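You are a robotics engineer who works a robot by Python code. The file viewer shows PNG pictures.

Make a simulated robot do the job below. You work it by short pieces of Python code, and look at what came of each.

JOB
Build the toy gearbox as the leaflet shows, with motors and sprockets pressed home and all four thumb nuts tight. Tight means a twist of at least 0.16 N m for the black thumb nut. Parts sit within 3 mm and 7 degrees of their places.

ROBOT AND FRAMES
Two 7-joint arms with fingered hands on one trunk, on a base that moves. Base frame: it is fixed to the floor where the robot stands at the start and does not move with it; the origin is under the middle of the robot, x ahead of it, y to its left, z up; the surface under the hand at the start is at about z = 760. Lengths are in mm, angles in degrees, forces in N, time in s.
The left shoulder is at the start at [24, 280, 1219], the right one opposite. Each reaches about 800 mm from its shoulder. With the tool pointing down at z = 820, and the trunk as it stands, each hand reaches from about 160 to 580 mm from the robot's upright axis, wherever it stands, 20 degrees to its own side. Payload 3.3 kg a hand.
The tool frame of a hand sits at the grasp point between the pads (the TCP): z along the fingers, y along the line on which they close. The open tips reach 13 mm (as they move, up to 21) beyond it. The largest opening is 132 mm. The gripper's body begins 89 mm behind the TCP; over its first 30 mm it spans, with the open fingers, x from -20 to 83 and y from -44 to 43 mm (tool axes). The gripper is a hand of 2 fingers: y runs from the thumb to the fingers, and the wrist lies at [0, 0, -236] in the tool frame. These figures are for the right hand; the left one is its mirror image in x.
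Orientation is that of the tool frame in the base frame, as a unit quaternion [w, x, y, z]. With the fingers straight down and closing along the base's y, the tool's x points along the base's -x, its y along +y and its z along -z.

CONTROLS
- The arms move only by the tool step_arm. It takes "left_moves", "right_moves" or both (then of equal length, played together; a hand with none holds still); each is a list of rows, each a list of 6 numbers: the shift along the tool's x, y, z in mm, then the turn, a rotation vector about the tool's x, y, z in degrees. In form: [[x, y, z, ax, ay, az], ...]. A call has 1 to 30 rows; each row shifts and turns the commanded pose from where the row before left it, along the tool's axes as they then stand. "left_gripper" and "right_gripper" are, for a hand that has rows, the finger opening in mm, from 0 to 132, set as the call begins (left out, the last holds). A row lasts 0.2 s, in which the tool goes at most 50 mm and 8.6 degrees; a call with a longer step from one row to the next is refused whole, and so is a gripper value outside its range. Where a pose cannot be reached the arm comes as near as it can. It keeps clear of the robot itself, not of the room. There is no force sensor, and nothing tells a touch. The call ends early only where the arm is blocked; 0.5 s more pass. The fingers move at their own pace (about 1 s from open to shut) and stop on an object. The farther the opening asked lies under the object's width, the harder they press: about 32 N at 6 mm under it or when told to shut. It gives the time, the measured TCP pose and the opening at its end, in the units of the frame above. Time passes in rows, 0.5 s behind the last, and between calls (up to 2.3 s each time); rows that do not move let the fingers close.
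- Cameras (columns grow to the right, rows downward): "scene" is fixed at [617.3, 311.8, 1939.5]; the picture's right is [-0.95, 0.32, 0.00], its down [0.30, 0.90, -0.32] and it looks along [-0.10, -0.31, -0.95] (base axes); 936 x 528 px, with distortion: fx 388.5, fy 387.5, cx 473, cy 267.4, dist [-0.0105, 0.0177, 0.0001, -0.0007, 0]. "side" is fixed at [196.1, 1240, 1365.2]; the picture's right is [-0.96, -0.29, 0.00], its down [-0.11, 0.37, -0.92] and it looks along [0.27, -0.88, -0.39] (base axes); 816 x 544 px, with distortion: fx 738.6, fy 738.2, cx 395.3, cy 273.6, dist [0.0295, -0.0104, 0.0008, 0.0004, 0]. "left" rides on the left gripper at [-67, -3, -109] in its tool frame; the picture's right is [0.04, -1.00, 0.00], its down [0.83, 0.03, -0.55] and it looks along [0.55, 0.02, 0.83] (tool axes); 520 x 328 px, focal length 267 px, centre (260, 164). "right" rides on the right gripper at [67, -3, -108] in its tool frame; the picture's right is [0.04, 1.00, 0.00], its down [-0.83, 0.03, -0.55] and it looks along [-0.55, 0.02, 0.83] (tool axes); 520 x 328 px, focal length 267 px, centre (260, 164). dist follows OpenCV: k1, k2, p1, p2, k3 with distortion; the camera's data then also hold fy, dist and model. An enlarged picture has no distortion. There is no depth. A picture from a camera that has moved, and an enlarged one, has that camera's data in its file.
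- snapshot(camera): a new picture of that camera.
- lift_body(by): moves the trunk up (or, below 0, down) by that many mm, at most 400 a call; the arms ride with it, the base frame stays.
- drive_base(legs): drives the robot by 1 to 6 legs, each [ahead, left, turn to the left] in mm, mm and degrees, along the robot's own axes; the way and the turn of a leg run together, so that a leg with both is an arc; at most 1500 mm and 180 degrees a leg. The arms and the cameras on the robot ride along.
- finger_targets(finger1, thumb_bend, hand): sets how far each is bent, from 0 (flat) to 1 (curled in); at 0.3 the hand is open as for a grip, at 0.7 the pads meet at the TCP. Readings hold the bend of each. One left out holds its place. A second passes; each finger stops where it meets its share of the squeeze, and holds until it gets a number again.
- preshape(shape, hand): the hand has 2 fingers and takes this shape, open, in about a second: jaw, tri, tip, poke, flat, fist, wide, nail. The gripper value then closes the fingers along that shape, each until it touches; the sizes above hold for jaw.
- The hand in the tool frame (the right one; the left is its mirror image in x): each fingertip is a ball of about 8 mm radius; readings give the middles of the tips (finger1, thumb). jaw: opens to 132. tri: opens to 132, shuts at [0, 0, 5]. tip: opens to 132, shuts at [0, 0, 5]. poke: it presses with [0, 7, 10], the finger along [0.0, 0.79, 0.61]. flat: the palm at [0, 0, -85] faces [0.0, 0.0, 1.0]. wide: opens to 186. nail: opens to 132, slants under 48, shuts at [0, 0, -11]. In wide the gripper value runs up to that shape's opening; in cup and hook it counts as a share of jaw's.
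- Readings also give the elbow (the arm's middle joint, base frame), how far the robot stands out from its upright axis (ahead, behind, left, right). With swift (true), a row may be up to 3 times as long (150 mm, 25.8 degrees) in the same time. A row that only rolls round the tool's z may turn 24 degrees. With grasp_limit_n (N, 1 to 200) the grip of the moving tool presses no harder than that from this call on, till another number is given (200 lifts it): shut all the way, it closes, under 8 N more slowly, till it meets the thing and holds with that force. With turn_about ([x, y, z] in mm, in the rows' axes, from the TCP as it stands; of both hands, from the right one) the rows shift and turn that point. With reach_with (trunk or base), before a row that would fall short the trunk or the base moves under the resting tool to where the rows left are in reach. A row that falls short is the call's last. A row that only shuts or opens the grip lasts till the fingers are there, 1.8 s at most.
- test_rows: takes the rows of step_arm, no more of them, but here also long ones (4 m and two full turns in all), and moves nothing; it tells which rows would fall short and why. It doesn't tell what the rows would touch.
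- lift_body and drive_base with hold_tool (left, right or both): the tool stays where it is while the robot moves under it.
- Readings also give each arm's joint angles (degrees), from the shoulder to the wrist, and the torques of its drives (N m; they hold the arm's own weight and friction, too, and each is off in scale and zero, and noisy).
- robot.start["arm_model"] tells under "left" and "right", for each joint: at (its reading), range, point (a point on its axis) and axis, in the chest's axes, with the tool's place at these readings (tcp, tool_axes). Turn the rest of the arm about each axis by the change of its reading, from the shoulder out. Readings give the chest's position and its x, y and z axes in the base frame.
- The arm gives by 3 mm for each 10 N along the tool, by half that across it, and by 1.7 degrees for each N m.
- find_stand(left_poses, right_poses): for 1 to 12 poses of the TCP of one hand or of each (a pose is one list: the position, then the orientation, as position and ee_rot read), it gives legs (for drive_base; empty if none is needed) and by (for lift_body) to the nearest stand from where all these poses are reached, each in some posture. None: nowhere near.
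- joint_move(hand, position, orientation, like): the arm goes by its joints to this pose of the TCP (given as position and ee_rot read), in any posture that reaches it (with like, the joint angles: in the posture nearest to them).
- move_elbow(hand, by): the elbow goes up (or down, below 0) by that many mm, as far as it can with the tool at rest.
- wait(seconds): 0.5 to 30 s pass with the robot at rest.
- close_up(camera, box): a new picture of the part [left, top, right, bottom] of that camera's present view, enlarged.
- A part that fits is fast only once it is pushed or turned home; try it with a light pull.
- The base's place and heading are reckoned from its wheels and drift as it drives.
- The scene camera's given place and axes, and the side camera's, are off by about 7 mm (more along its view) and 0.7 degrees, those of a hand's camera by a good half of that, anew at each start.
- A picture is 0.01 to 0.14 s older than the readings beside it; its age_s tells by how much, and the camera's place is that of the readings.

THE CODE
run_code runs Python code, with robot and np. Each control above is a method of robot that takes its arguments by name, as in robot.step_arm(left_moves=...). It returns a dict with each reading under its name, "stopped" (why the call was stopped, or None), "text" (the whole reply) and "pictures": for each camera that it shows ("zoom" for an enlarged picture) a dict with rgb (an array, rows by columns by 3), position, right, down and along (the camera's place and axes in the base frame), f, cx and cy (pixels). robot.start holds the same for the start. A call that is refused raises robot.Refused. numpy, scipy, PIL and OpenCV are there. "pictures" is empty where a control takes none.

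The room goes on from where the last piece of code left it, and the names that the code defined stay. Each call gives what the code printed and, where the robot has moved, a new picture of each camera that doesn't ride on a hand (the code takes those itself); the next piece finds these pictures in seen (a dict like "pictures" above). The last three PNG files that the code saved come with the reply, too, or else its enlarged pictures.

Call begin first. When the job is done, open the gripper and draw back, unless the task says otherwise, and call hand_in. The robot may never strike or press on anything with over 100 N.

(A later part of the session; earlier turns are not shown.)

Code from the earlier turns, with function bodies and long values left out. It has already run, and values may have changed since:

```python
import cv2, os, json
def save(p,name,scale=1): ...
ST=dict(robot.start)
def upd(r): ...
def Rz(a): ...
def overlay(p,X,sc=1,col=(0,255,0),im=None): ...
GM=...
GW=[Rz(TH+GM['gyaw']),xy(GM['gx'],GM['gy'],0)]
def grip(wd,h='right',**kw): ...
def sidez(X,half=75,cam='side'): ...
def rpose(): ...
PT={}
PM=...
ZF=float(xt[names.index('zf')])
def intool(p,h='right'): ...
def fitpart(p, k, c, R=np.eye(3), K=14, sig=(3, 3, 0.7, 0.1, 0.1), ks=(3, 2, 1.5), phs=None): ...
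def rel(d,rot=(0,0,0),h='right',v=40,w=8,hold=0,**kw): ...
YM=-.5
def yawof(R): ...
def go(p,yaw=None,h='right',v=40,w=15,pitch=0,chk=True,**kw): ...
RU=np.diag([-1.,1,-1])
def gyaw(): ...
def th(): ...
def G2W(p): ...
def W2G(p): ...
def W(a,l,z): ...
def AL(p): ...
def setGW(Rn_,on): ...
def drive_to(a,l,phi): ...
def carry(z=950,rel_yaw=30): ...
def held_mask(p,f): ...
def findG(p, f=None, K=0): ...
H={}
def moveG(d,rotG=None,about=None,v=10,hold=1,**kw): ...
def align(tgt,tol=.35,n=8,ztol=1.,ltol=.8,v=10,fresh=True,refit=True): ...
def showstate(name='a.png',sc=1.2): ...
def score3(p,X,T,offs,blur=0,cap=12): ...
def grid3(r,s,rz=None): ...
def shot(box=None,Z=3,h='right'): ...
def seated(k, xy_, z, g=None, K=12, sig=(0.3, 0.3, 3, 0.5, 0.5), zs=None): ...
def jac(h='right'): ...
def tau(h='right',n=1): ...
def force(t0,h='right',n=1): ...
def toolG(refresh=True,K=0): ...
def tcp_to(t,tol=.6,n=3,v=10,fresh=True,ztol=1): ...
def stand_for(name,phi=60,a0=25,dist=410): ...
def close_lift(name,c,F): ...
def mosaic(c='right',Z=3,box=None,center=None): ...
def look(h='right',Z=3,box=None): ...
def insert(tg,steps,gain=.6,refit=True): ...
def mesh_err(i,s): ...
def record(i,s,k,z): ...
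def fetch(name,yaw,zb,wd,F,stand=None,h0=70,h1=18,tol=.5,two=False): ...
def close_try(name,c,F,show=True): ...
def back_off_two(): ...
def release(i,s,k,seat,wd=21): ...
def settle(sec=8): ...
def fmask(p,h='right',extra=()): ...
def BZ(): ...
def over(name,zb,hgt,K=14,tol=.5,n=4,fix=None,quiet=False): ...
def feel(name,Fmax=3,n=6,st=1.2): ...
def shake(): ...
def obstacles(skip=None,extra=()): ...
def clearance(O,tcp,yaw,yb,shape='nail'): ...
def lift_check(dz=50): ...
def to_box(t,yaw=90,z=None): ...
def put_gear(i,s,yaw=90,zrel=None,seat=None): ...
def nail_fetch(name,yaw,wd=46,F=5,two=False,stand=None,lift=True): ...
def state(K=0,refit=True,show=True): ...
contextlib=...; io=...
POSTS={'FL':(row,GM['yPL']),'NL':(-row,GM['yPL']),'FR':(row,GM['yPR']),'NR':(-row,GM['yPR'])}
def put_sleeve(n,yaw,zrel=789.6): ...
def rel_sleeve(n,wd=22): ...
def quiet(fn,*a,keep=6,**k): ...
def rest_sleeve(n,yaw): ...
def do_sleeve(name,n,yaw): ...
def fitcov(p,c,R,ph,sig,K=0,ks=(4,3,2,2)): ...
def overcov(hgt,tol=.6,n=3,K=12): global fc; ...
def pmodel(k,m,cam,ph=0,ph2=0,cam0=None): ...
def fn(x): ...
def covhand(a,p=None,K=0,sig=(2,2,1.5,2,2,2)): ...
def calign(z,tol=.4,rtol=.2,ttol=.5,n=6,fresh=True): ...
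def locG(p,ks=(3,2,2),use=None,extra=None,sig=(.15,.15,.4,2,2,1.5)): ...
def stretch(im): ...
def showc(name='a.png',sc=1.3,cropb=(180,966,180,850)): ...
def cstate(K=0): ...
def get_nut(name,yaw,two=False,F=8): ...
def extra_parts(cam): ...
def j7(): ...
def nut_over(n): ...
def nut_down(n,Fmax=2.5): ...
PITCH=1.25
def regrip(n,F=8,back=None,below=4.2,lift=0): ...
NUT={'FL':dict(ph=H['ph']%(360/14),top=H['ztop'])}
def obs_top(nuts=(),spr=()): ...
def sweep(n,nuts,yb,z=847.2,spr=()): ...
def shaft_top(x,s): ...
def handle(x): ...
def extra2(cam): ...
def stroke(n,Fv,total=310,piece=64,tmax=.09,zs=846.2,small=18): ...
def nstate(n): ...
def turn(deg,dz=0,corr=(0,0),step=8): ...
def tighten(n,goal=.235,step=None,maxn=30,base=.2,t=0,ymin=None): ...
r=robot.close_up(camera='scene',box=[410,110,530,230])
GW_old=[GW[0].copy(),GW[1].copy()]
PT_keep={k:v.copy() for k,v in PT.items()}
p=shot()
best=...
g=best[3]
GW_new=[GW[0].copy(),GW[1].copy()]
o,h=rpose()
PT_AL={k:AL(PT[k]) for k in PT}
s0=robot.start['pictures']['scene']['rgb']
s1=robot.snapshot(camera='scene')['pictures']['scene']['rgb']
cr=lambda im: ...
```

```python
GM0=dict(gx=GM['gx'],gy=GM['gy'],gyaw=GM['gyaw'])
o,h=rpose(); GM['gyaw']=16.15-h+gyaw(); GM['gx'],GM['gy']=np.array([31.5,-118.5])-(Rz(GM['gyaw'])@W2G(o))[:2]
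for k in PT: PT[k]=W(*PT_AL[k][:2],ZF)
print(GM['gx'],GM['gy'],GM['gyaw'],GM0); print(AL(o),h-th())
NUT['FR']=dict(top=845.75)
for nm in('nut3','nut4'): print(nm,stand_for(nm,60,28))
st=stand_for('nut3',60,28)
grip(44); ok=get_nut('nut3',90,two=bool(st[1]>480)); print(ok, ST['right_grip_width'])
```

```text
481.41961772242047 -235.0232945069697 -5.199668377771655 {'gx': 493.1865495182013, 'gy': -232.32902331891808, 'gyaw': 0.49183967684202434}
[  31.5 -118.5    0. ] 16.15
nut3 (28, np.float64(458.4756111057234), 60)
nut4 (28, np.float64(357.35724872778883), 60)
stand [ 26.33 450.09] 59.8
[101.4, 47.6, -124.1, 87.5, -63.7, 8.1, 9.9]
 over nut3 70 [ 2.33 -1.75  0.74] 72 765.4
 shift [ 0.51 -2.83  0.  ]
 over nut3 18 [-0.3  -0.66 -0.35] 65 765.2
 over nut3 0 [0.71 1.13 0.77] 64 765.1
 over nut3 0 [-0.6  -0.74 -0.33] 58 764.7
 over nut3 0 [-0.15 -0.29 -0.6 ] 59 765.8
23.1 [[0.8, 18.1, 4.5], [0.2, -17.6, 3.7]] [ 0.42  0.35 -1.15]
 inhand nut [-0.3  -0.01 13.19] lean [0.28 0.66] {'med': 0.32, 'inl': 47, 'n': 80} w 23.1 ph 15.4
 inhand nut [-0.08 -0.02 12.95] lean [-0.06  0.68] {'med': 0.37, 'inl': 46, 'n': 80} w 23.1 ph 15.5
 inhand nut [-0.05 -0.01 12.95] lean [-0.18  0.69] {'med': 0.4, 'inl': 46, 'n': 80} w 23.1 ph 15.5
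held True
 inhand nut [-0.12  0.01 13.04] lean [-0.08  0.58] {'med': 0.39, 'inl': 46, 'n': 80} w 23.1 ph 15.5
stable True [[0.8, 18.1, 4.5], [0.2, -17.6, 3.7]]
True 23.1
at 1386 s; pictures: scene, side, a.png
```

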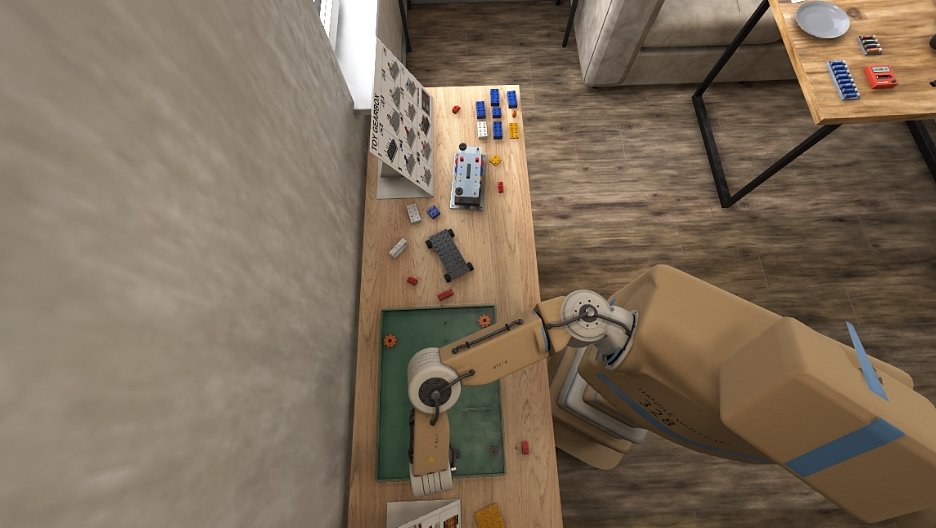

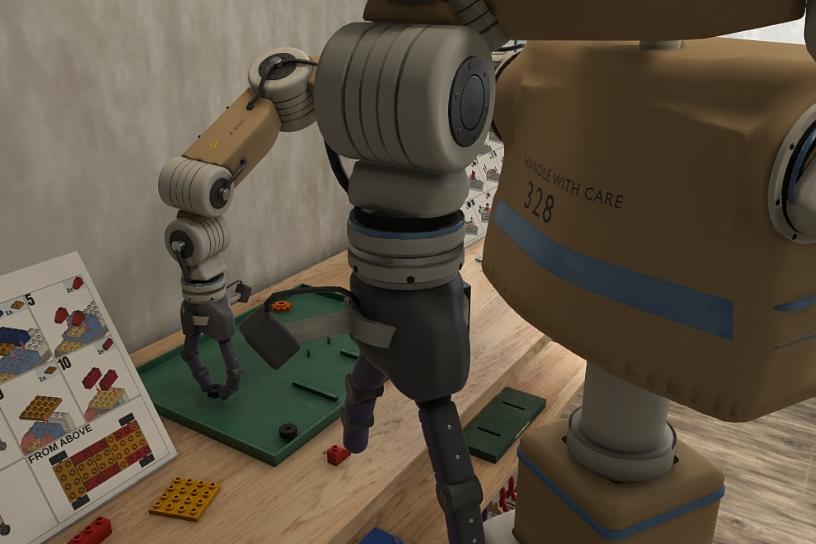

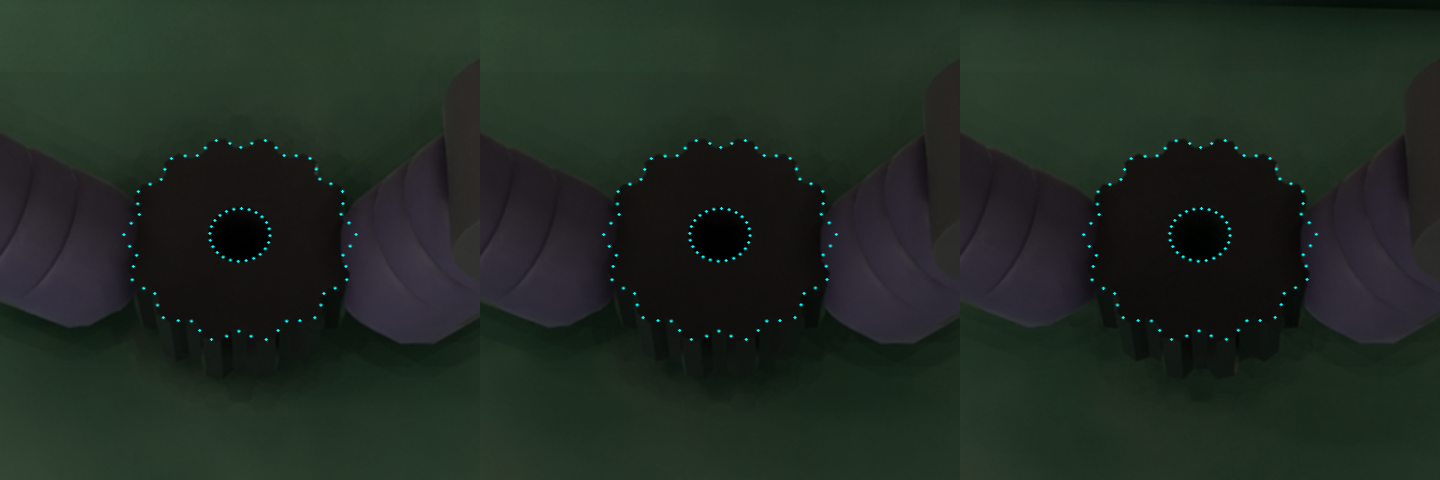

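```python
lift_check(50); back_off_two(); to_box(POSTS['NL'],90); nut_over('NL'); showstate()
save(sidez(G2W([*POSTS['NL'],842])+[5,-8,0],45),'b.png')
```

```text
inhand nut [-0.14 -0.02 13.05] lean [-0.16  0.69] {'med': 0.4, 'inl': 47, 'n': 80} w 23.1 ph 15.5
stand [ 31.13 227.58] 60.0
stand [  27.62 -112.83] 16.2
 G search [ 0.58 -1.18  0.  ] -0.3 123
 -14.4 26.0 887.3 lean 0.8 0.1 hand -0.1 -0.5 13.1 fit 51/105
 -25.1 83.5 866.1 lean -1.0 0.3 hand -0.0 -0.6 13.1 fit 45/125
 -23.0 82.9 859.4 lean -0.4 -0.2 hand -0.1 -0.6 13.1 fit 48/210
j7 -135.6 yaw -121.77497249285872
 -25.9 84.4 847.1 lean -0.3 -0.3 hand -0.1 -0.6 13.1 fit 49/194
 -24.8 85.2 843.2 lean -0.4 -0.3 hand -0.1 -0.6 13.2 fit 47/177
 -25.8 84.1 842.7 lean -0.3 -0.5 hand -0.1 -0.6 13.2 fit 45/158
 -24.8 85.2 842.3 lean -0.3 -0.4 hand -0.1 -0.6 13.2 fit 46/172
 -24.8 85.2 842.3 lean -0.3 -0.4 hand -0.1 -0.6 13.2 fit 45/170
 -25.4 83.7 841.9 lean 0.8 -1.3 hand 0.0 -0.1 13.3 fit 47/152
 -25.2 85.4 842.7 lean 0.2 -0.2 hand -0.0 -0.1 13.3 fit 49/170
 -24.9 84.1 842.3 lean 0.3 -0.2 hand -0.0 -0.1 13.3 fit 48/158
 -24.8 83.9 842.0 lean 0.3 -0.2 hand -0.1 -0.1 13.4 fit 47/148
  not aligned [-0.39  0.7   0.31]
at 1410 s; pictures: scene, side, a.png, b.png
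```

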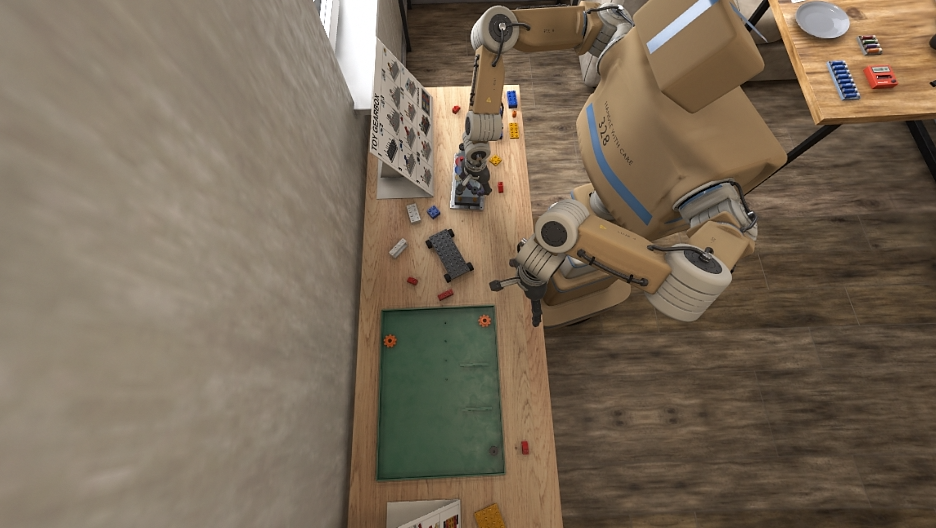

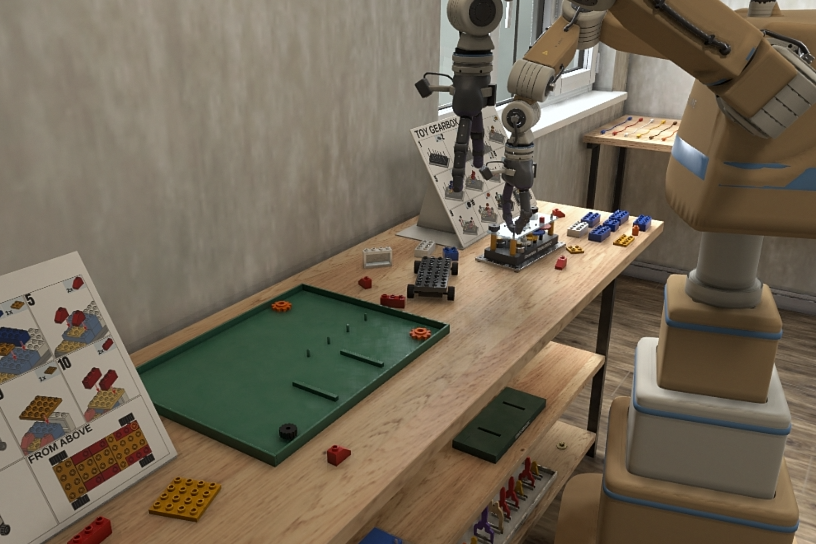

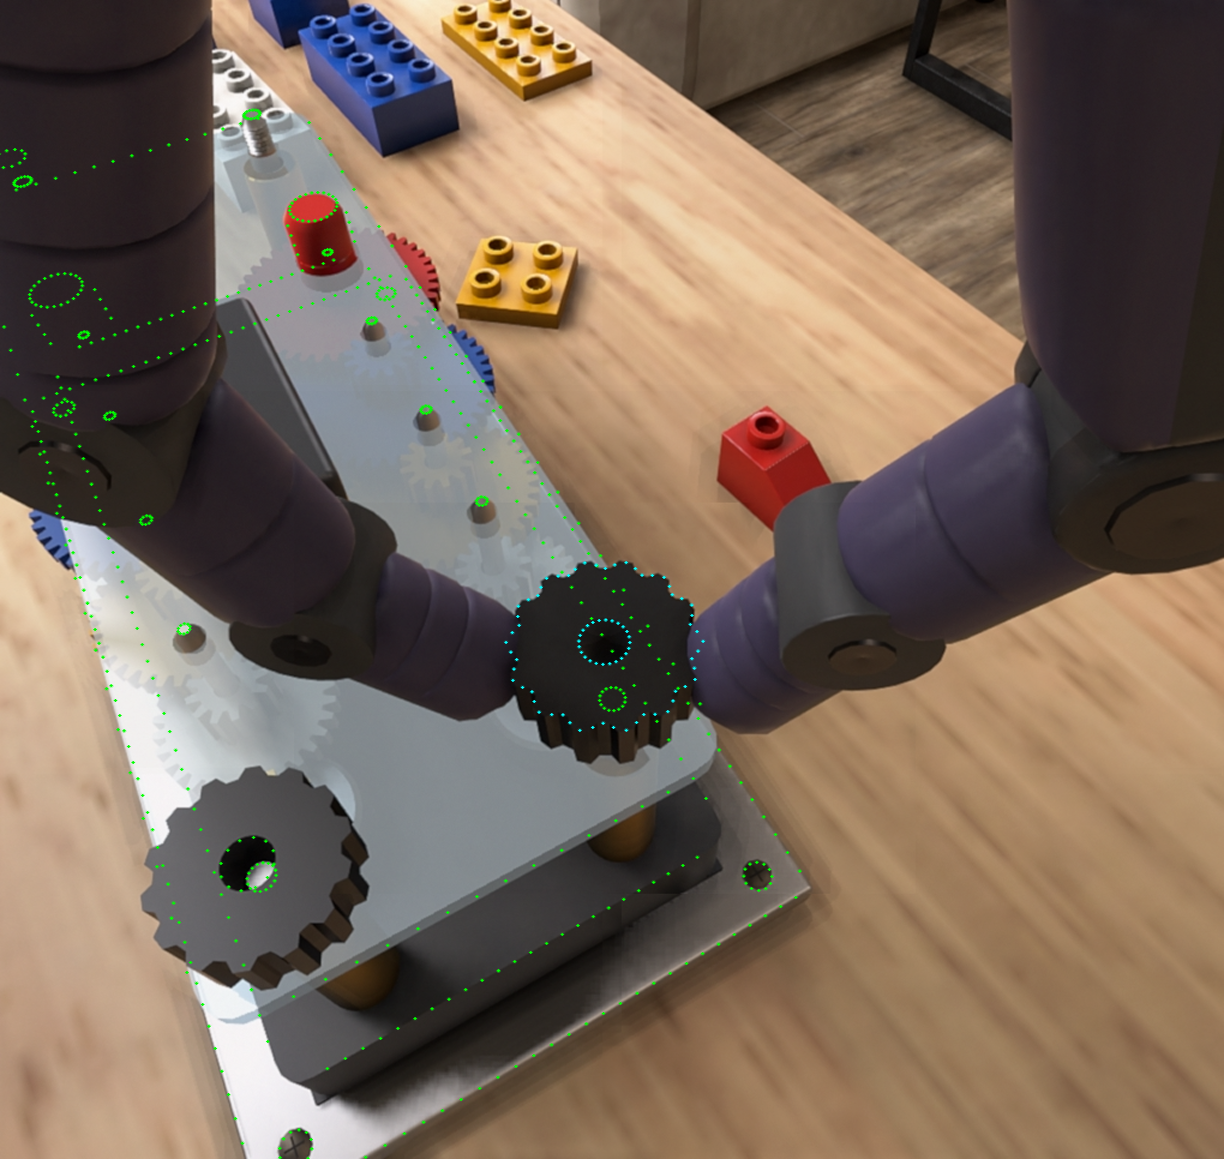

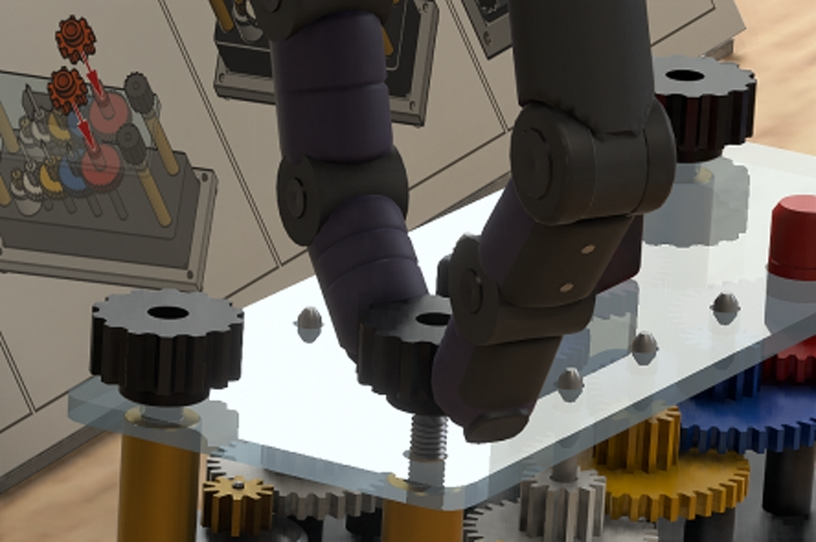

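```python
_turn0=turn
def turn(deg,dz=0,corr=(0,0),step=8):
    r=_turn0(deg,dz,corr,step)
    assert ST['right_grip_width']>16.5,'nut left the pads'
    return r
def yaw_left(ymin=-58):  # degrees of stroke left before finger1 comes over the neighbour
    y=yawof(H['g']['tR']); y=y+360 if (y<-100 and j7()<0) else y
    return y-ymin
nut_down('NL'); H.pop('zt',None); Fv=nstate('NL'); H['zt']=849.7
snug=stroke('NL',Fv,total=min(310,yaw_left()))
if not snug:
    Fv=regrip('NL',lift=6); snug=stroke('NL',Fv,total=min(310,yaw_left()))
```

```text
-24.6 84.3 839.9 lean 0.3 -0.2 hand -0.1 -0.1 13.4 fit 48/163
[-0.04  0.12 -0.41] 0.18
 -25.4 85.0 838.6 lean 0.1 -0.4 hand -0.0 -0.0 13.4 fit 45/168
[-0.01 -0.55  1.2 ] 0.18
 -25.0 84.8 836.9 lean -0.1 -0.6 hand 0.1 0.0 13.5 fit 46/164
[ 0.83 -0.32 -0.17] 0.18
 -25.1 84.8 836.7 lean -0.0 -0.6 hand 0.2 0.3 13.5 fit 52/148
[ 2.26 -0.3   0.78] 0.17
 -25.3 84.3 836.1 lean 0.4 -0.0 hand -0.4 0.3 13.5 fit 49/150
[ 0.63 -0.69  4.93] 0.17
 yaw -122 j7 -135 tau 0.17 nut -25.1 84.5 top 849.99 hand -0.3 0.3 13.2 ph 15.3 phG 22.0 F 0.6 -0.6 4.7 fit 48/155
 yaw 174 j7 -77 tau 0.25 nut -25.2 84.5 top 849.73 hand -0.6 -0.3 13.1 ph 16.9 phG 10.8 F 1.6 -1.4 2.3 fit 48/81
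 yaw 110 j7 -14 tau 0.25 nut -25.2 84.3 top 849.17 hand -0.5 -0.5 12.8 ph 17.3 phG 24.6 F 3.2 -1.6 3.7 fit 47/90
 yaw 46 j7 50 tau 0.20 nut -25.1 84.5 top 849.31 hand -0.2 -0.5 12.6 ph 17.9 phG 12.2 F 0.8 -3.0 1.5 fit 43/87
 yaw -18 j7 114 tau 0.23 nut -25.2 84.4 top 849.18 hand -0.1 -0.3 12.5 ph 18.2 phG 0.5 F 0.8 -1.0 0.2 fit 53/102
 yaw -58 j7 154 tau 0.19 nut -25.6 84.6 top 848.55 hand 0.0 -0.3 12.7 ph 18.4 phG 12.1 F -0.5 -1.0 0.6 fit 60/142
  zt 848.74
 yaw -123 j7 -135 tau 0.21 nut -25.1 84.3 top 849.08 hand -0.4 -0.6 13.9 ph 5.6 phG 11.6 F 0.8 0.4 -2.7 fit 43/155
 yaw 174 j7 -76 tau 0.23 nut -25.2 84.5 top 848.81 hand -0.3 -0.8 13.7 ph 7.2 phG 1.1 F 0.9 -0.5 -0.4 fit 47/84
 yaw 110 j7 -14 tau 0.23 nut -25.1 84.5 top 848.45 hand -0.2 -0.9 13.3 ph 7.7 phG 14.8 F 1.9 -1.5 -2.5 fit 45/94
 yaw 46 j7 50 tau 0.17 nut -25.2 84.6 top 848.43 hand 0.3 -1.4 13.1 ph 7.8 phG 2.0 F 0.8 -1.1 -2.5 fit 47/90
 yaw -19 j7 115 tau 0.19 nut -25.0 84.4 top 848.56 hand 0.2 -1.5 12.4 ph 8.2 phG 15.4 F 0.1 -2.5 -0.1 fit 47/97
 yaw -57 j7 153 tau 0.21 nut -24.7 84.5 top 848.67 hand 0.7 -1.7 12.6 ph 8.7 phG 2.8 F -2.2 -0.7 -1.4 fit 61/120
  zt 848.18
at 1445 s; pictures: scene, side, 7520_zoom.png, 7521_zoom.png, 7522_zoom.png
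```

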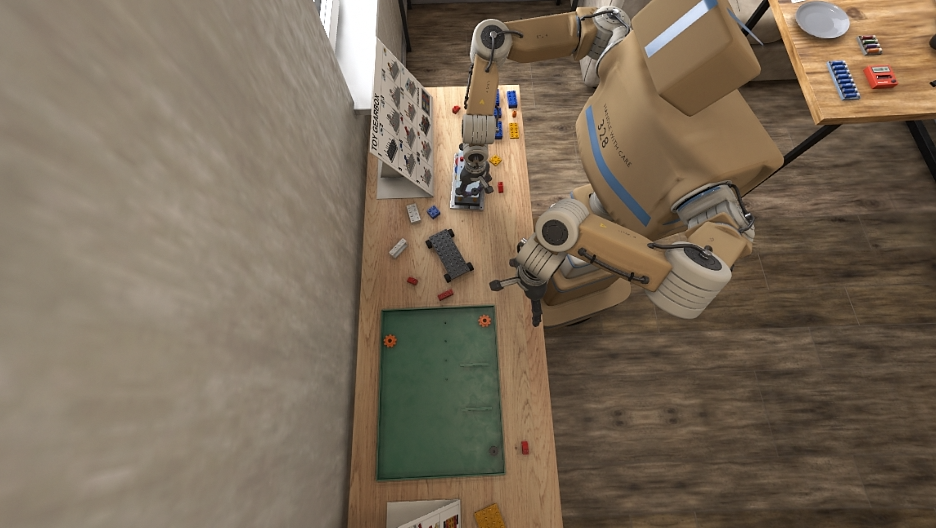

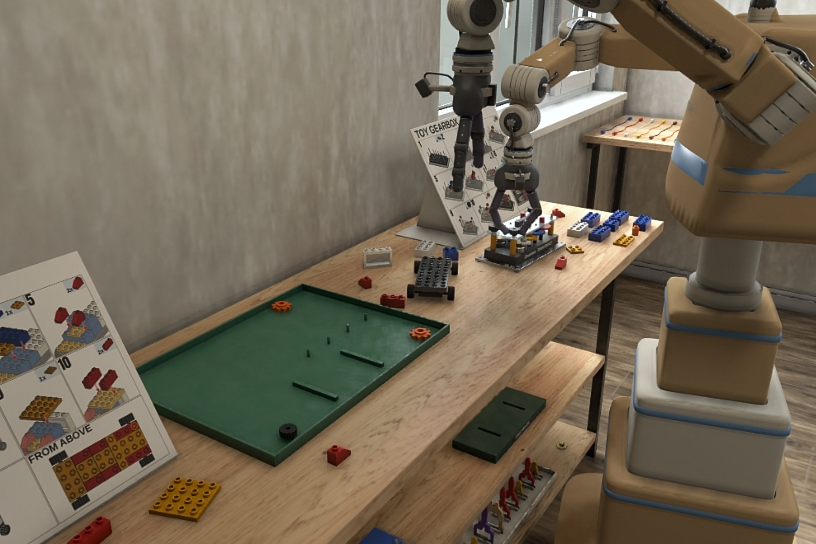

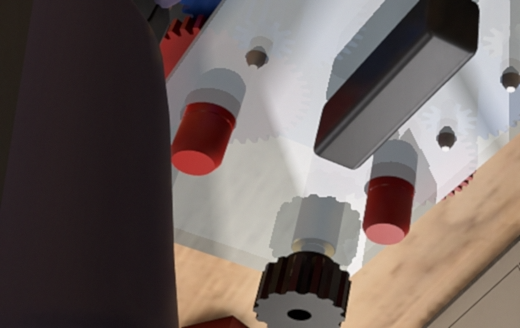

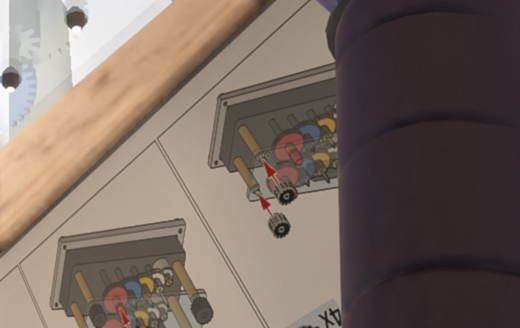

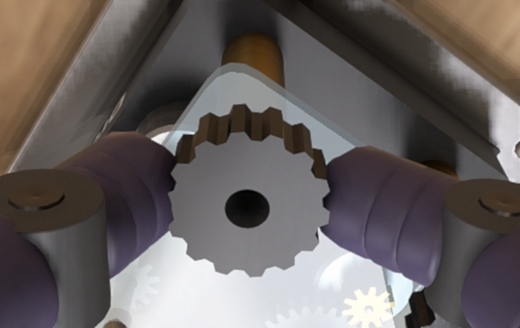

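```python
for i in range(2):
    Fv=regrip('NL',lift=6); snug=stroke('NL',Fv,total=min(310,yaw_left()))
    if snug: break
```

```text
yaw -122 j7 -134 tau 0.18 nut -25.1 84.4 top 848.37 hand 0.0 -0.7 13.9 ph 21.9 phG 2.4 F -1.3 0.3 -0.7 fit 45/155
 yaw 174 j7 -75 tau 0.19 nut -25.1 84.5 top 848.07 hand -0.1 -0.5 14.0 ph 23.1 phG 16.9 F 0.7 -0.1 -5.2 fit 50/80
 yaw 110 j7 -13 tau 0.19 nut -25.2 84.3 top 847.58 hand -0.1 -0.4 13.9 ph 23.9 phG 5.0 F 2.0 -0.4 -3.0 fit 48/90
 yaw 46 j7 50 tau 0.23 nut -25.2 84.5 top 847.64 hand 0.4 -0.4 13.8 ph 24.2 phG 18.5 F -1.0 -2.7 0.6 fit 49/91
 yaw -18 j7 115 tau 0.23 nut -25.4 84.4 top 847.14 hand 0.4 -1.0 13.6 ph -1.2 phG 6.3 F 0.4 -1.0 -0.5 fit 54/106
 yaw -58 j7 153 tau 0.21 nut -25.1 84.3 top 847.73 hand 0.6 -1.1 14.2 ph -1.0 phG 18.4 F 0.5 -0.7 -4.2 fit 58/142
  zt 847.31
 yaw -122 j7 -136 tau 0.18 nut -25.1 84.4 top 847.51 hand -0.2 -0.6 13.8 ph 11.6 phG 18.2 F -0.2 0.3 -1.7 fit 46/155
 yaw 174 j7 -77 tau 0.22 nut -25.2 84.5 top 847.34 hand -0.5 -0.9 13.6 ph 13.2 phG 7.4 F 0.8 0.2 0.7 fit 47/77
 yaw 110 j7 -14 tau 0.23 nut -25.2 84.3 top 846.68 hand -0.2 -0.8 13.7 ph 13.5 phG 20.7 F 3.3 -0.6 -2.6 fit 45/83
 yaw 46 j7 51 tau 0.25 nut -25.2 84.6 top 846.81 hand -0.6 -0.5 13.6 ph 14.2 phG 8.9 F 1.0 -1.6 2.0 fit 45/96
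 yaw -18 j7 115 tau 0.21 nut -25.4 84.4 top 846.36 hand 0.1 -0.8 13.7 ph 14.6 phG 22.2 F -0.3 -2.0 -3.3 fit 59/103
 yaw -58 j7 153 tau 0.22 nut -25.3 84.3 top 846.68 hand -0.4 -0.9 13.8 ph 14.6 phG 8.0 F -2.4 -2.2 -0.7 fit 58/143
  zt 846.42
at 1484 s; pictures: scene, side, 7709_zoom.png, 7710_zoom.png, 7711_zoom.png
```

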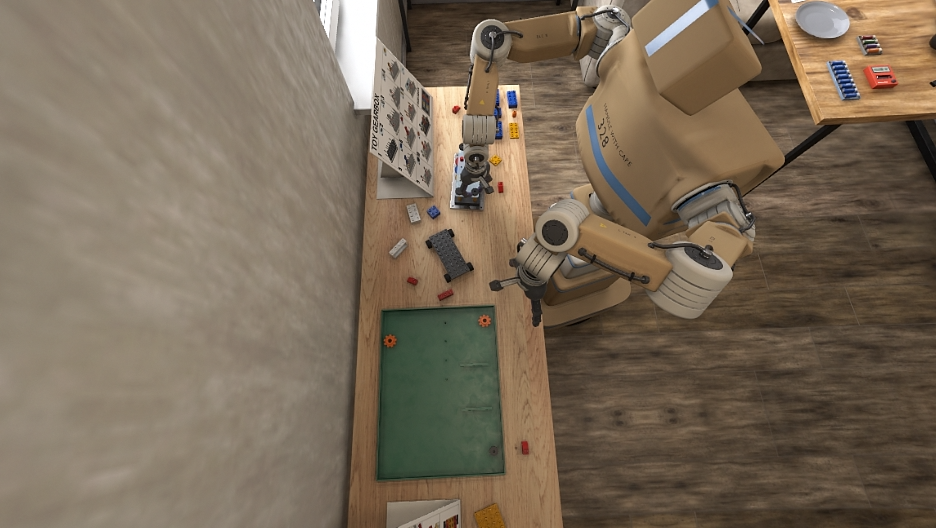

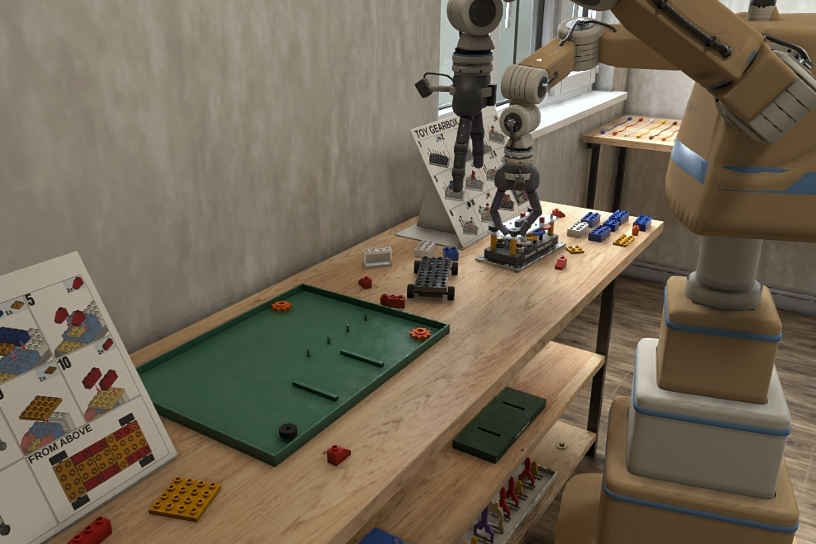

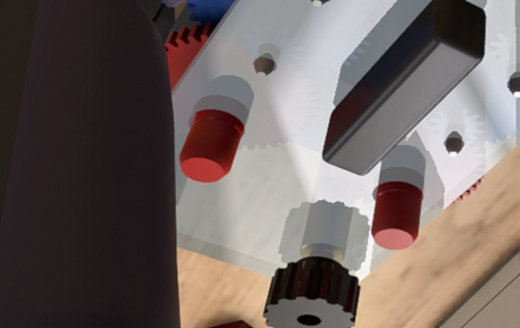

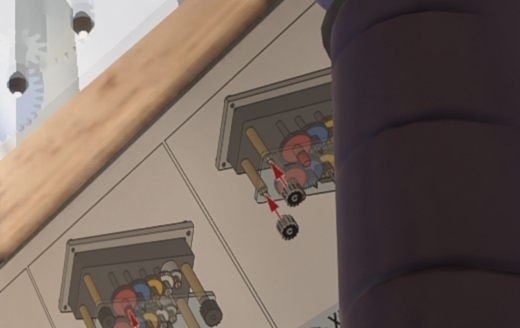

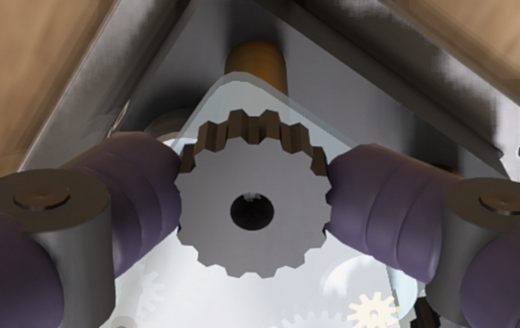

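```python
def regrip(n,F=8,back=None,below=4.2,lift=0,to=0,xoff=0):
    grip(33,grasp_limit_n=F); tg=np.array(POSTS[n]); ztop=H['ztop']
    if back is None: back=min((j7()+150)/.95,(238-yawof(H['g']['tR']))%360)
    if lift: rel([0,0,-lift],v=6)
    if back>0:
        k=int(np.ceil(back/20)); upd(robot.step_arm(right_moves=[[0,0,0,0,0,-back/k]]*k+[[0]*6]))
    if lift: rel([0,0,lift],v=6)
    for i in range(6):
        p=shot(); g=findG(p); H['g']=g; want=np.r_[tg,ztop-below+5]-g['tR']@[xoff,YM,0]; e=want-g['tp']; et=g['tR'].T@e
        if (abs(et[0])<(.3 if F>20 else .45) and abs(et[1])<.7 and abs(e[2])<.6) or i==5: break
        assert np.linalg.norm(e)<8
        moveG(e*(1 if np.linalg.norm(e)>1.5 else .65))
    c=g['tR'].T@(np.r_[tg,ztop-PM['nh']]-g['tp']); H['t0']=tau(n=3); grip(to,grasp_limit_n=F)
    H['f']=fitpart(intool(shot()),'nut',c,RU,10,(2,2,.15,1,1)); Fv=nstate(n); H['ztop']=H['zt']; return Fv
def tighten(n,goal=.205,step=None,maxn=30,base=.2,t=0,left=300):
    out=[]; Fv=force(H['t0']); done=0
    for i in range(maxn):
        st=step or (18 if t<.09 else 8 if t<.17 else 6)
        if j7()>160-st or done+st>left: print('  end of stroke'); break
        cor=np.clip((-GW[0].T@Fv*.02)[:2],-.1,.1)*(st>8); ph0=H['f']['ph']
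        turn(st,PITCH*st/360+np.clip(-Fv[2]*.03,-.15,.1),corr=-cor,step=6 if st>8 else 3); done+=st
        H['zt']=max(H['zt']-PITCH*st/360,845.7)
        with contextlib.redirect_stdout(io.StringIO()): nstate(n)
        zm=H['ztop']; H['ztop']=H['zt']
        t=tau(n=6 if t>.15 else 4 if t>.05 else 2)[6]-base; Fv=force(H['t0']); slip=(H['f']['ph']-ph0+12.86)%25.71-12.86
        print('  %d yaw %.1f j7 %.0f twist %.3f slip %.1f hand %.1f %.1f %.1f ph %.1f phG %.1f top %.2f F %.1f %.1f %.1f w %.1f'%(i,yawof(H['g']['tR']),j7(),t,slip,*H['f']['c'],H['f']['ph'],H['ph']%(360/14),zm,*Fv,ST['right_grip_width']))
        out.append(t)
        if t>=goal or abs(H['f']['c'][0])>1.7 or (i>0 and abs(slip)>3.5): break
    return out
H['zt']=H['ztop']=846.55
Fv=regrip('NL',F=32,lift=6,below=3.7,to=13); o=tighten('NL',goal=.1,left=yaw_left())
```

```text
yaw -122 j7 -135 tau 0.18 nut -25.1 84.5 top 846.58 hand 0.2 -0.2 14.2 ph 0.9 phG 7.7 F -1.1 1.1 -2.2 fit 49/142
  0 yaw -140.2 j7 -118 twist 0.005 slip 1.0 hand 0.1 -0.1 13.9 ph 1.9 phG 15.9 top 846.34 F -0.5 0.9 -2.9 w 19.4
  1 yaw -157.9 j7 -102 twist -0.015 slip 0.1 hand 0.3 -0.2 14.0 ph 1.9 phG 24.0 top 846.26 F 1.0 1.8 -4.1 w 19.4
  2 yaw -176.0 j7 -85 twist 0.025 slip 0.1 hand 0.7 -0.3 12.8 ph 2.0 phG 6.0 top 844.90 F 2.1 1.9 -1.5 w 19.5
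  3 yaw 165.6 j7 -69 twist 0.010 slip 0.1 hand 0.7 -0.2 13.5 ph 2.1 phG 13.5 top 846.32 F 3.5 -0.1 -3.2 w 19.4
  4 yaw 147.9 j7 -52 twist 0.005 slip 0.1 hand 0.3 -0.2 13.8 ph 2.2 phG 21.5 top 846.30 F 4.1 -0.0 -3.6 w 19.4
  5 yaw 129.8 j7 -35 twist -0.015 slip -0.1 hand 0.0 -0.0 13.9 ph 2.2 phG 3.4 top 846.16 F 1.5 0.1 -4.3 w 19.5
  6 yaw 112.1 j7 -18 twist -0.005 slip 0.0 hand -0.0 0.2 13.6 ph 2.2 phG 11.5 top 846.03 F 0.3 -2.7 -0.2 w 19.5
  7 yaw 93.9 j7 0 twist -0.010 slip 0.2 hand 0.1 0.2 13.5 ph 2.3 phG 19.2 top 846.14 F 0.0 -2.3 -0.2 w 19.5
  8 yaw 76.0 j7 18 twist -0.020 slip -0.0 hand 0.2 0.2 13.4 ph 2.3 phG 1.2 top 845.94 F 0.9 -0.4 -1.4 w 19.8
  9 yaw 58.2 j7 37 twist 0.010 slip -0.0 hand 0.1 0.0 13.5 ph 2.3 phG 9.1 top 846.09 F 1.2 -0.4 -2.3 w 20.0
  10 yaw 40.1 j7 55 twist 0.000 slip 0.2 hand 0.3 -0.0 13.5 ph 2.4 phG 16.9 top 845.88 F -0.3 -2.2 -0.8 w 20.0
  11 yaw 21.9 j7 73 twist 0.000 slip 0.0 hand 0.5 -0.2 13.6 ph 2.5 phG 24.5 top 846.00 F -0.3 -2.1 -2.8 w 20.0
  12 yaw 3.9 j7 90 twist 0.005 slip 0.1 hand 0.5 -0.2 13.5 ph 2.6 phG 6.6 top 845.88 F 1.4 -0.3 -4.6 w 20.0
  13 yaw -13.9 j7 110 twist 0.020 slip 0.4 hand 0.4 -0.3 13.3 ph 3.0 phG 14.9 top 845.77 F -0.1 -1.9 -2.6 w 20.3
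  14 yaw -31.7 j7 127 twist 0.050 slip 0.6 hand 0.6 -0.4 13.5 ph 3.6 phG 23.4 top 845.36 F -0.3 -2.1 -4.9 w 20.3
  15 yaw -49.7 j7 146 twist 0.075 slip 0.7 hand 0.5 -0.5 13.7 ph 4.3 phG 6.1 top 846.01 F -0.2 -0.1 -5.3 w 20.1
  end of stroke
at 1518 s; pictures: scene, side, 7909_zoom.png, 7910_zoom.png, 7911_zoom.png
```

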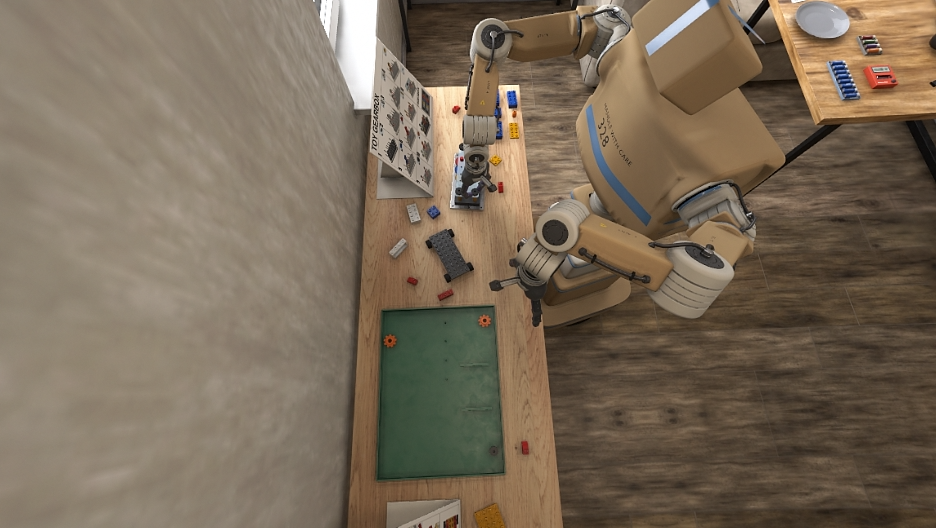

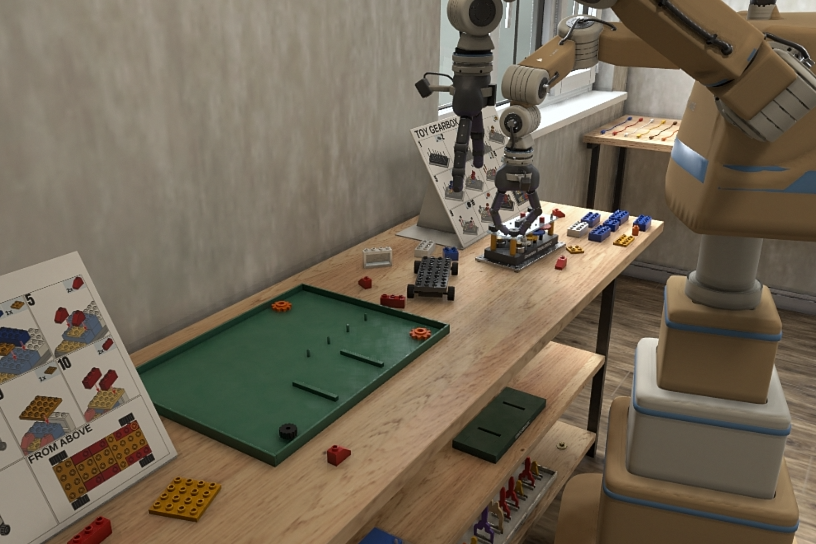

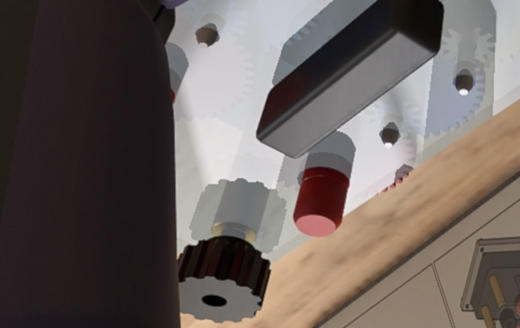

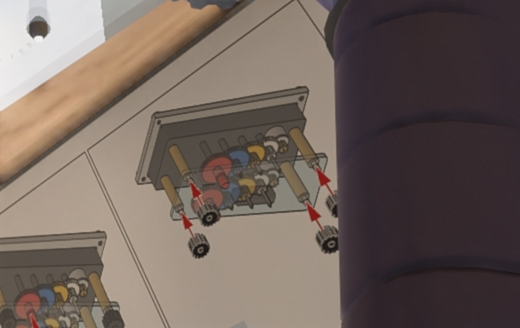

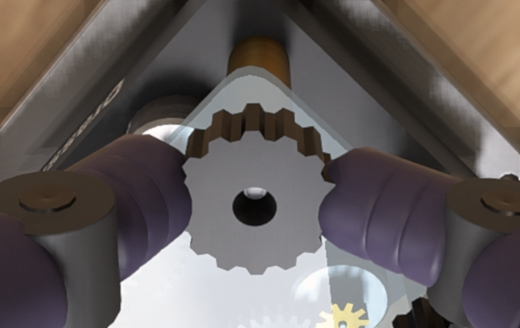

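```python
H['zt']=H['ztop']=845.85
Fv=regrip('NL',F=32,lift=6,below=3.7,to=13,back=178); o=tighten('NL',goal=.205,t=.075,left=130)
```

```text
yaw 128 j7 -26 tau 0.23 nut -25.1 84.5 top 845.71 hand -0.2 -0.4 14.8 ph 6.7 phG 6.1 F 2.2 0.7 -1.5 fit 44/88
  0 yaw 110.1 j7 -9 twist 0.092 slip 1.7 hand 0.1 -0.4 14.4 ph 8.3 phG 15.6 top 845.33 F 2.9 0.1 -1.7 w 19.6
  1 yaw 102.3 j7 -2 twist 0.110 slip 0.4 hand 0.1 -0.3 14.5 ph 8.7 phG 8.2 top 845.71 F 3.0 0.0 -1.9 w 19.6
  2 yaw 94.3 j7 5 twist 0.115 slip 0.5 hand -0.1 -0.2 14.4 ph 9.2 phG 0.6 top 845.73 F 2.5 -0.3 0.9 w 20.0
  3 yaw 86.4 j7 12 twist 0.145 slip 0.4 hand -0.0 -0.2 14.4 ph 9.6 phG 18.9 top 845.89 F 1.1 0.2 0.4 w 20.0
  4 yaw 78.5 j7 20 twist 0.100 slip 1.5 hand 0.5 -0.3 14.5 ph 11.1 phG 12.4 top 845.63 F 3.7 0.7 -2.5 w 20.0
  5 yaw 70.5 j7 27 twist 0.158 slip 5.5 hand 1.8 -0.2 14.5 ph 16.6 phG 9.9 top 845.65 F 5.0 1.6 -3.1 w 19.8
at 1540 s; pictures: scene, side, 8020_zoom.png, 8021_zoom.png, 8022_zoom.png
```

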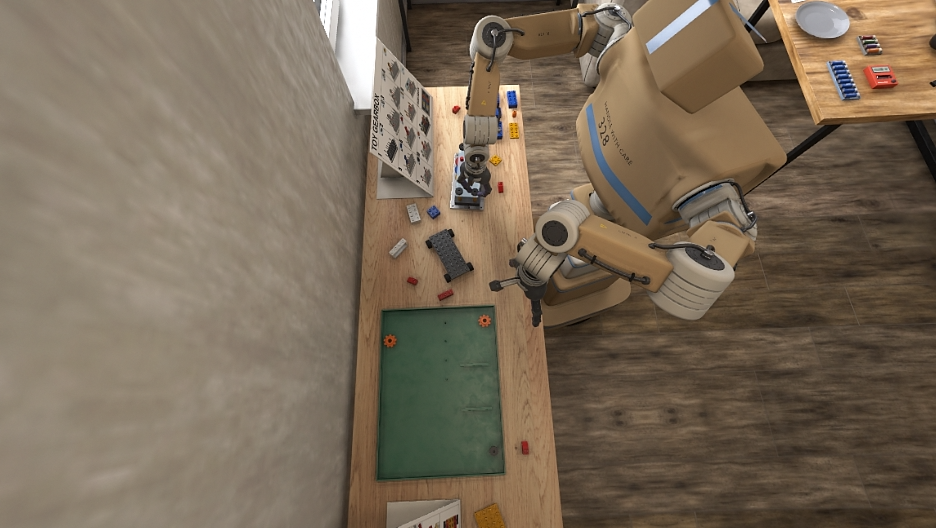

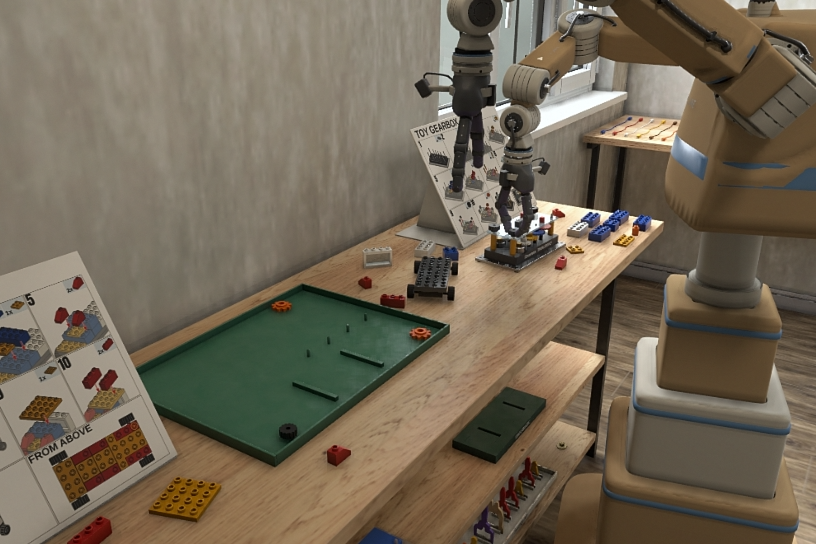

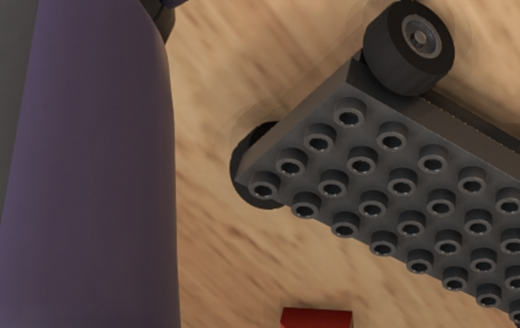

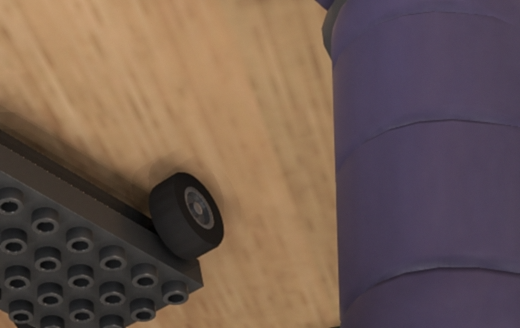

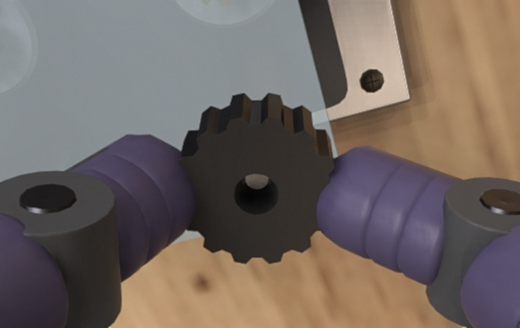

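```python
H['zt']=H['ztop']=845.75
Fv=regrip('NL',F=32,below=3.9,to=0,back=0); print(ST['right_fingertips']); o=tighten('NL',goal=.205,t=.16,left=70); print(ST['right_fingertips'])
```

```text
WEAK G FIT {'med': 0.34, 'inl': 54, 'n': 644}
 yaw 70 j7 27 tau 0.15 nut -25.0 85.1 top 846.79 hand -0.3 0.3 14.0 ph 18.0 phG 10.8 F 1.8 -1.0 -2.1 fit 44/54
[[0.4, 17.0, 3.8], [0.4, -16.9, 4.3]]
  0 yaw 62.5 j7 34 twist 0.133 slip 6.2 hand -0.3 0.1 14.1 ph -1.5 phG 9.5 top 845.73 F 2.9 -0.3 -1.7 w 21.3
  1 yaw 54.5 j7 41 twist 0.150 slip 1.4 hand -0.3 0.4 14.4 ph -0.1 phG 3.0 top 845.73 F 0.7 0.5 -2.8 w 20.9
  2 yaw 46.4 j7 49 twist 0.157 slip 0.9 hand -0.3 0.3 14.2 ph 0.8 phG 21.5 top 845.74 F 2.4 -1.1 0.2 w 21.4
  3 yaw 38.8 j7 57 twist 0.202 slip 1.1 hand 0.0 0.2 14.2 ph 1.9 phG 15.0 top 845.59 F -0.1 -2.0 -2.2 w 21.4
  4 yaw 32.6 j7 64 twist 0.193 slip 0.5 hand 0.2 0.2 14.1 ph 2.4 phG 9.3 top 845.66 F -1.0 -2.4 -0.7 w 21.4
  5 yaw 26.4 j7 69 twist 0.233 slip 1.1 hand 0.1 0.2 14.2 ph 3.5 phG 4.3 top 845.76 F 1.6 -2.2 -1.3 w 21.4
[[0.4, 17.0, 3.8], [-0.2, -17.0, 4.2]]
at 1563 s; pictures: scene, side, 8136_zoom.png, 8137_zoom.png, 8138_zoom.png
```

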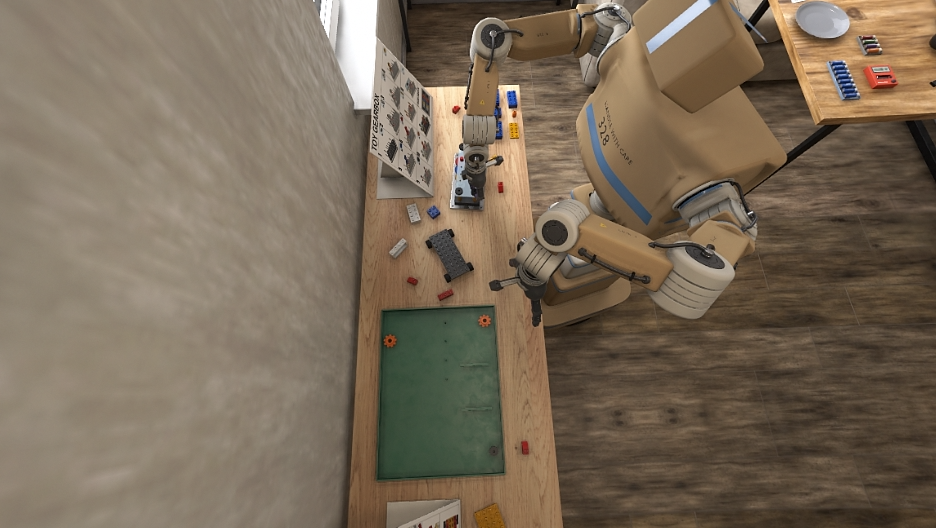

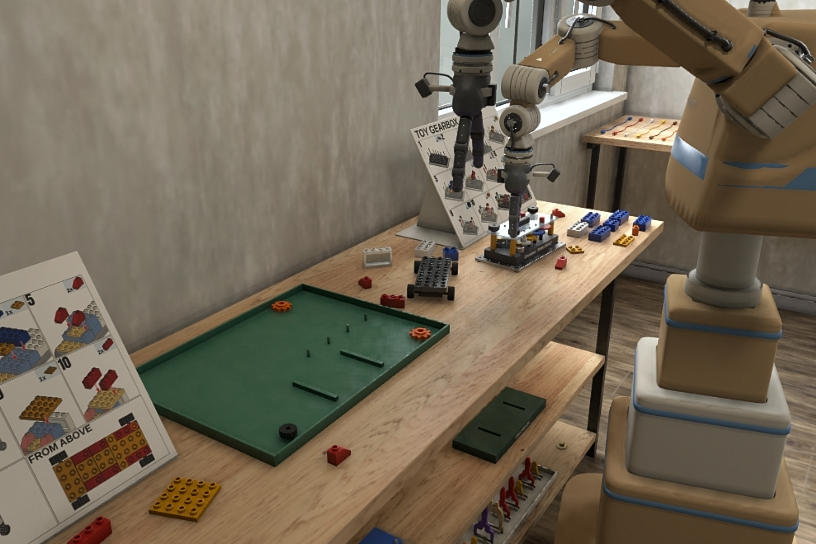

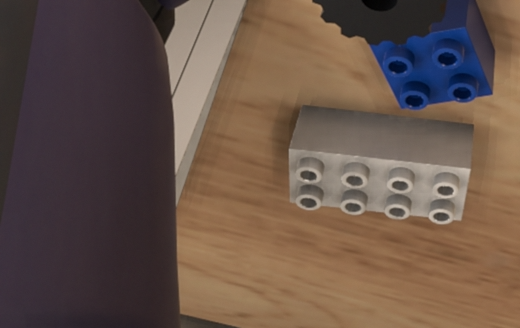

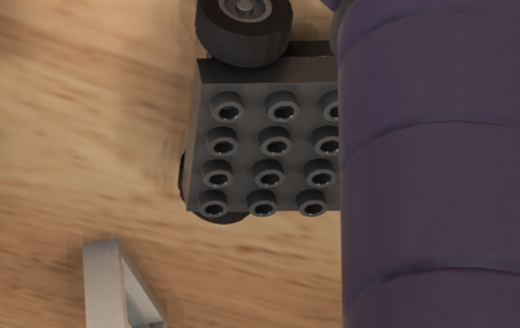

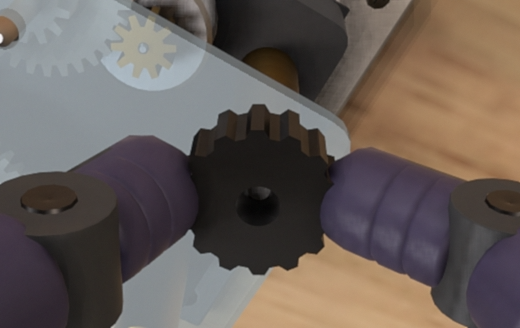

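```python
NUT['NL']=dict(ph=H['ph']%(360/14),top=845.7)
grip(36,grasp_limit_n=8); rel([0,0,-45],v=8)
print(AL(GW[1]))
grip(44); ok=get_nut('nut4',10); print(ok, ST['right_grip_width'])
```

```text
[ 481.42 -235.02    0.  ]
stand [ 21.76 354.06] 61.2
[95.2, 27.1, -111.2, 88.2, -70.8, 4.2, 112.1]
 over nut4 70 [8.12 5.18 2.39] 70 765.6
 over nut4 70 [-0.6   0.44 -0.8 ] 72 766.4
 shift [-7.54  6.33  0.  ]
 over nut4 18 [ 0.64 -0.25 -0.23] 71 764.5
 over nut4 0 [ 0.03 -0.08  0.46] 75 764.8
21.3 [[-0.5, 17.7, 5.4], [0.4, -17.7, 4.6]] [ 0.31 -0.51  1.49]
 inhand nut [ 0.48 -0.1  14.44] lean [-0.41  0.69] {'med': 0.41, 'inl': 57, 'n': 80} w 21.3 ph 9.9
 inhand nut [ 0.49 -0.07 14.45] lean [-0.49  0.79] {'med': 0.36, 'inl': 55, 'n': 80} w 21.6 ph 9.9
 inhand nut [ 0.43 -0.03 14.58] lean [-0.5   0.78] {'med': 0.39, 'inl': 50, 'n': 80} w 21.6 ph 10.1
held True
 inhand nut [ 0.44 -0.04 14.57] lean [-0.47  0.88] {'med': 0.34, 'inl': 50, 'n': 80} w 21.6 ph 10.0
stable True [[-0.5, 17.7, 5.4], [0.0, -16.9, 3.9]]
True 21.6
at 1588 s; pictures: scene, side, a.png
```

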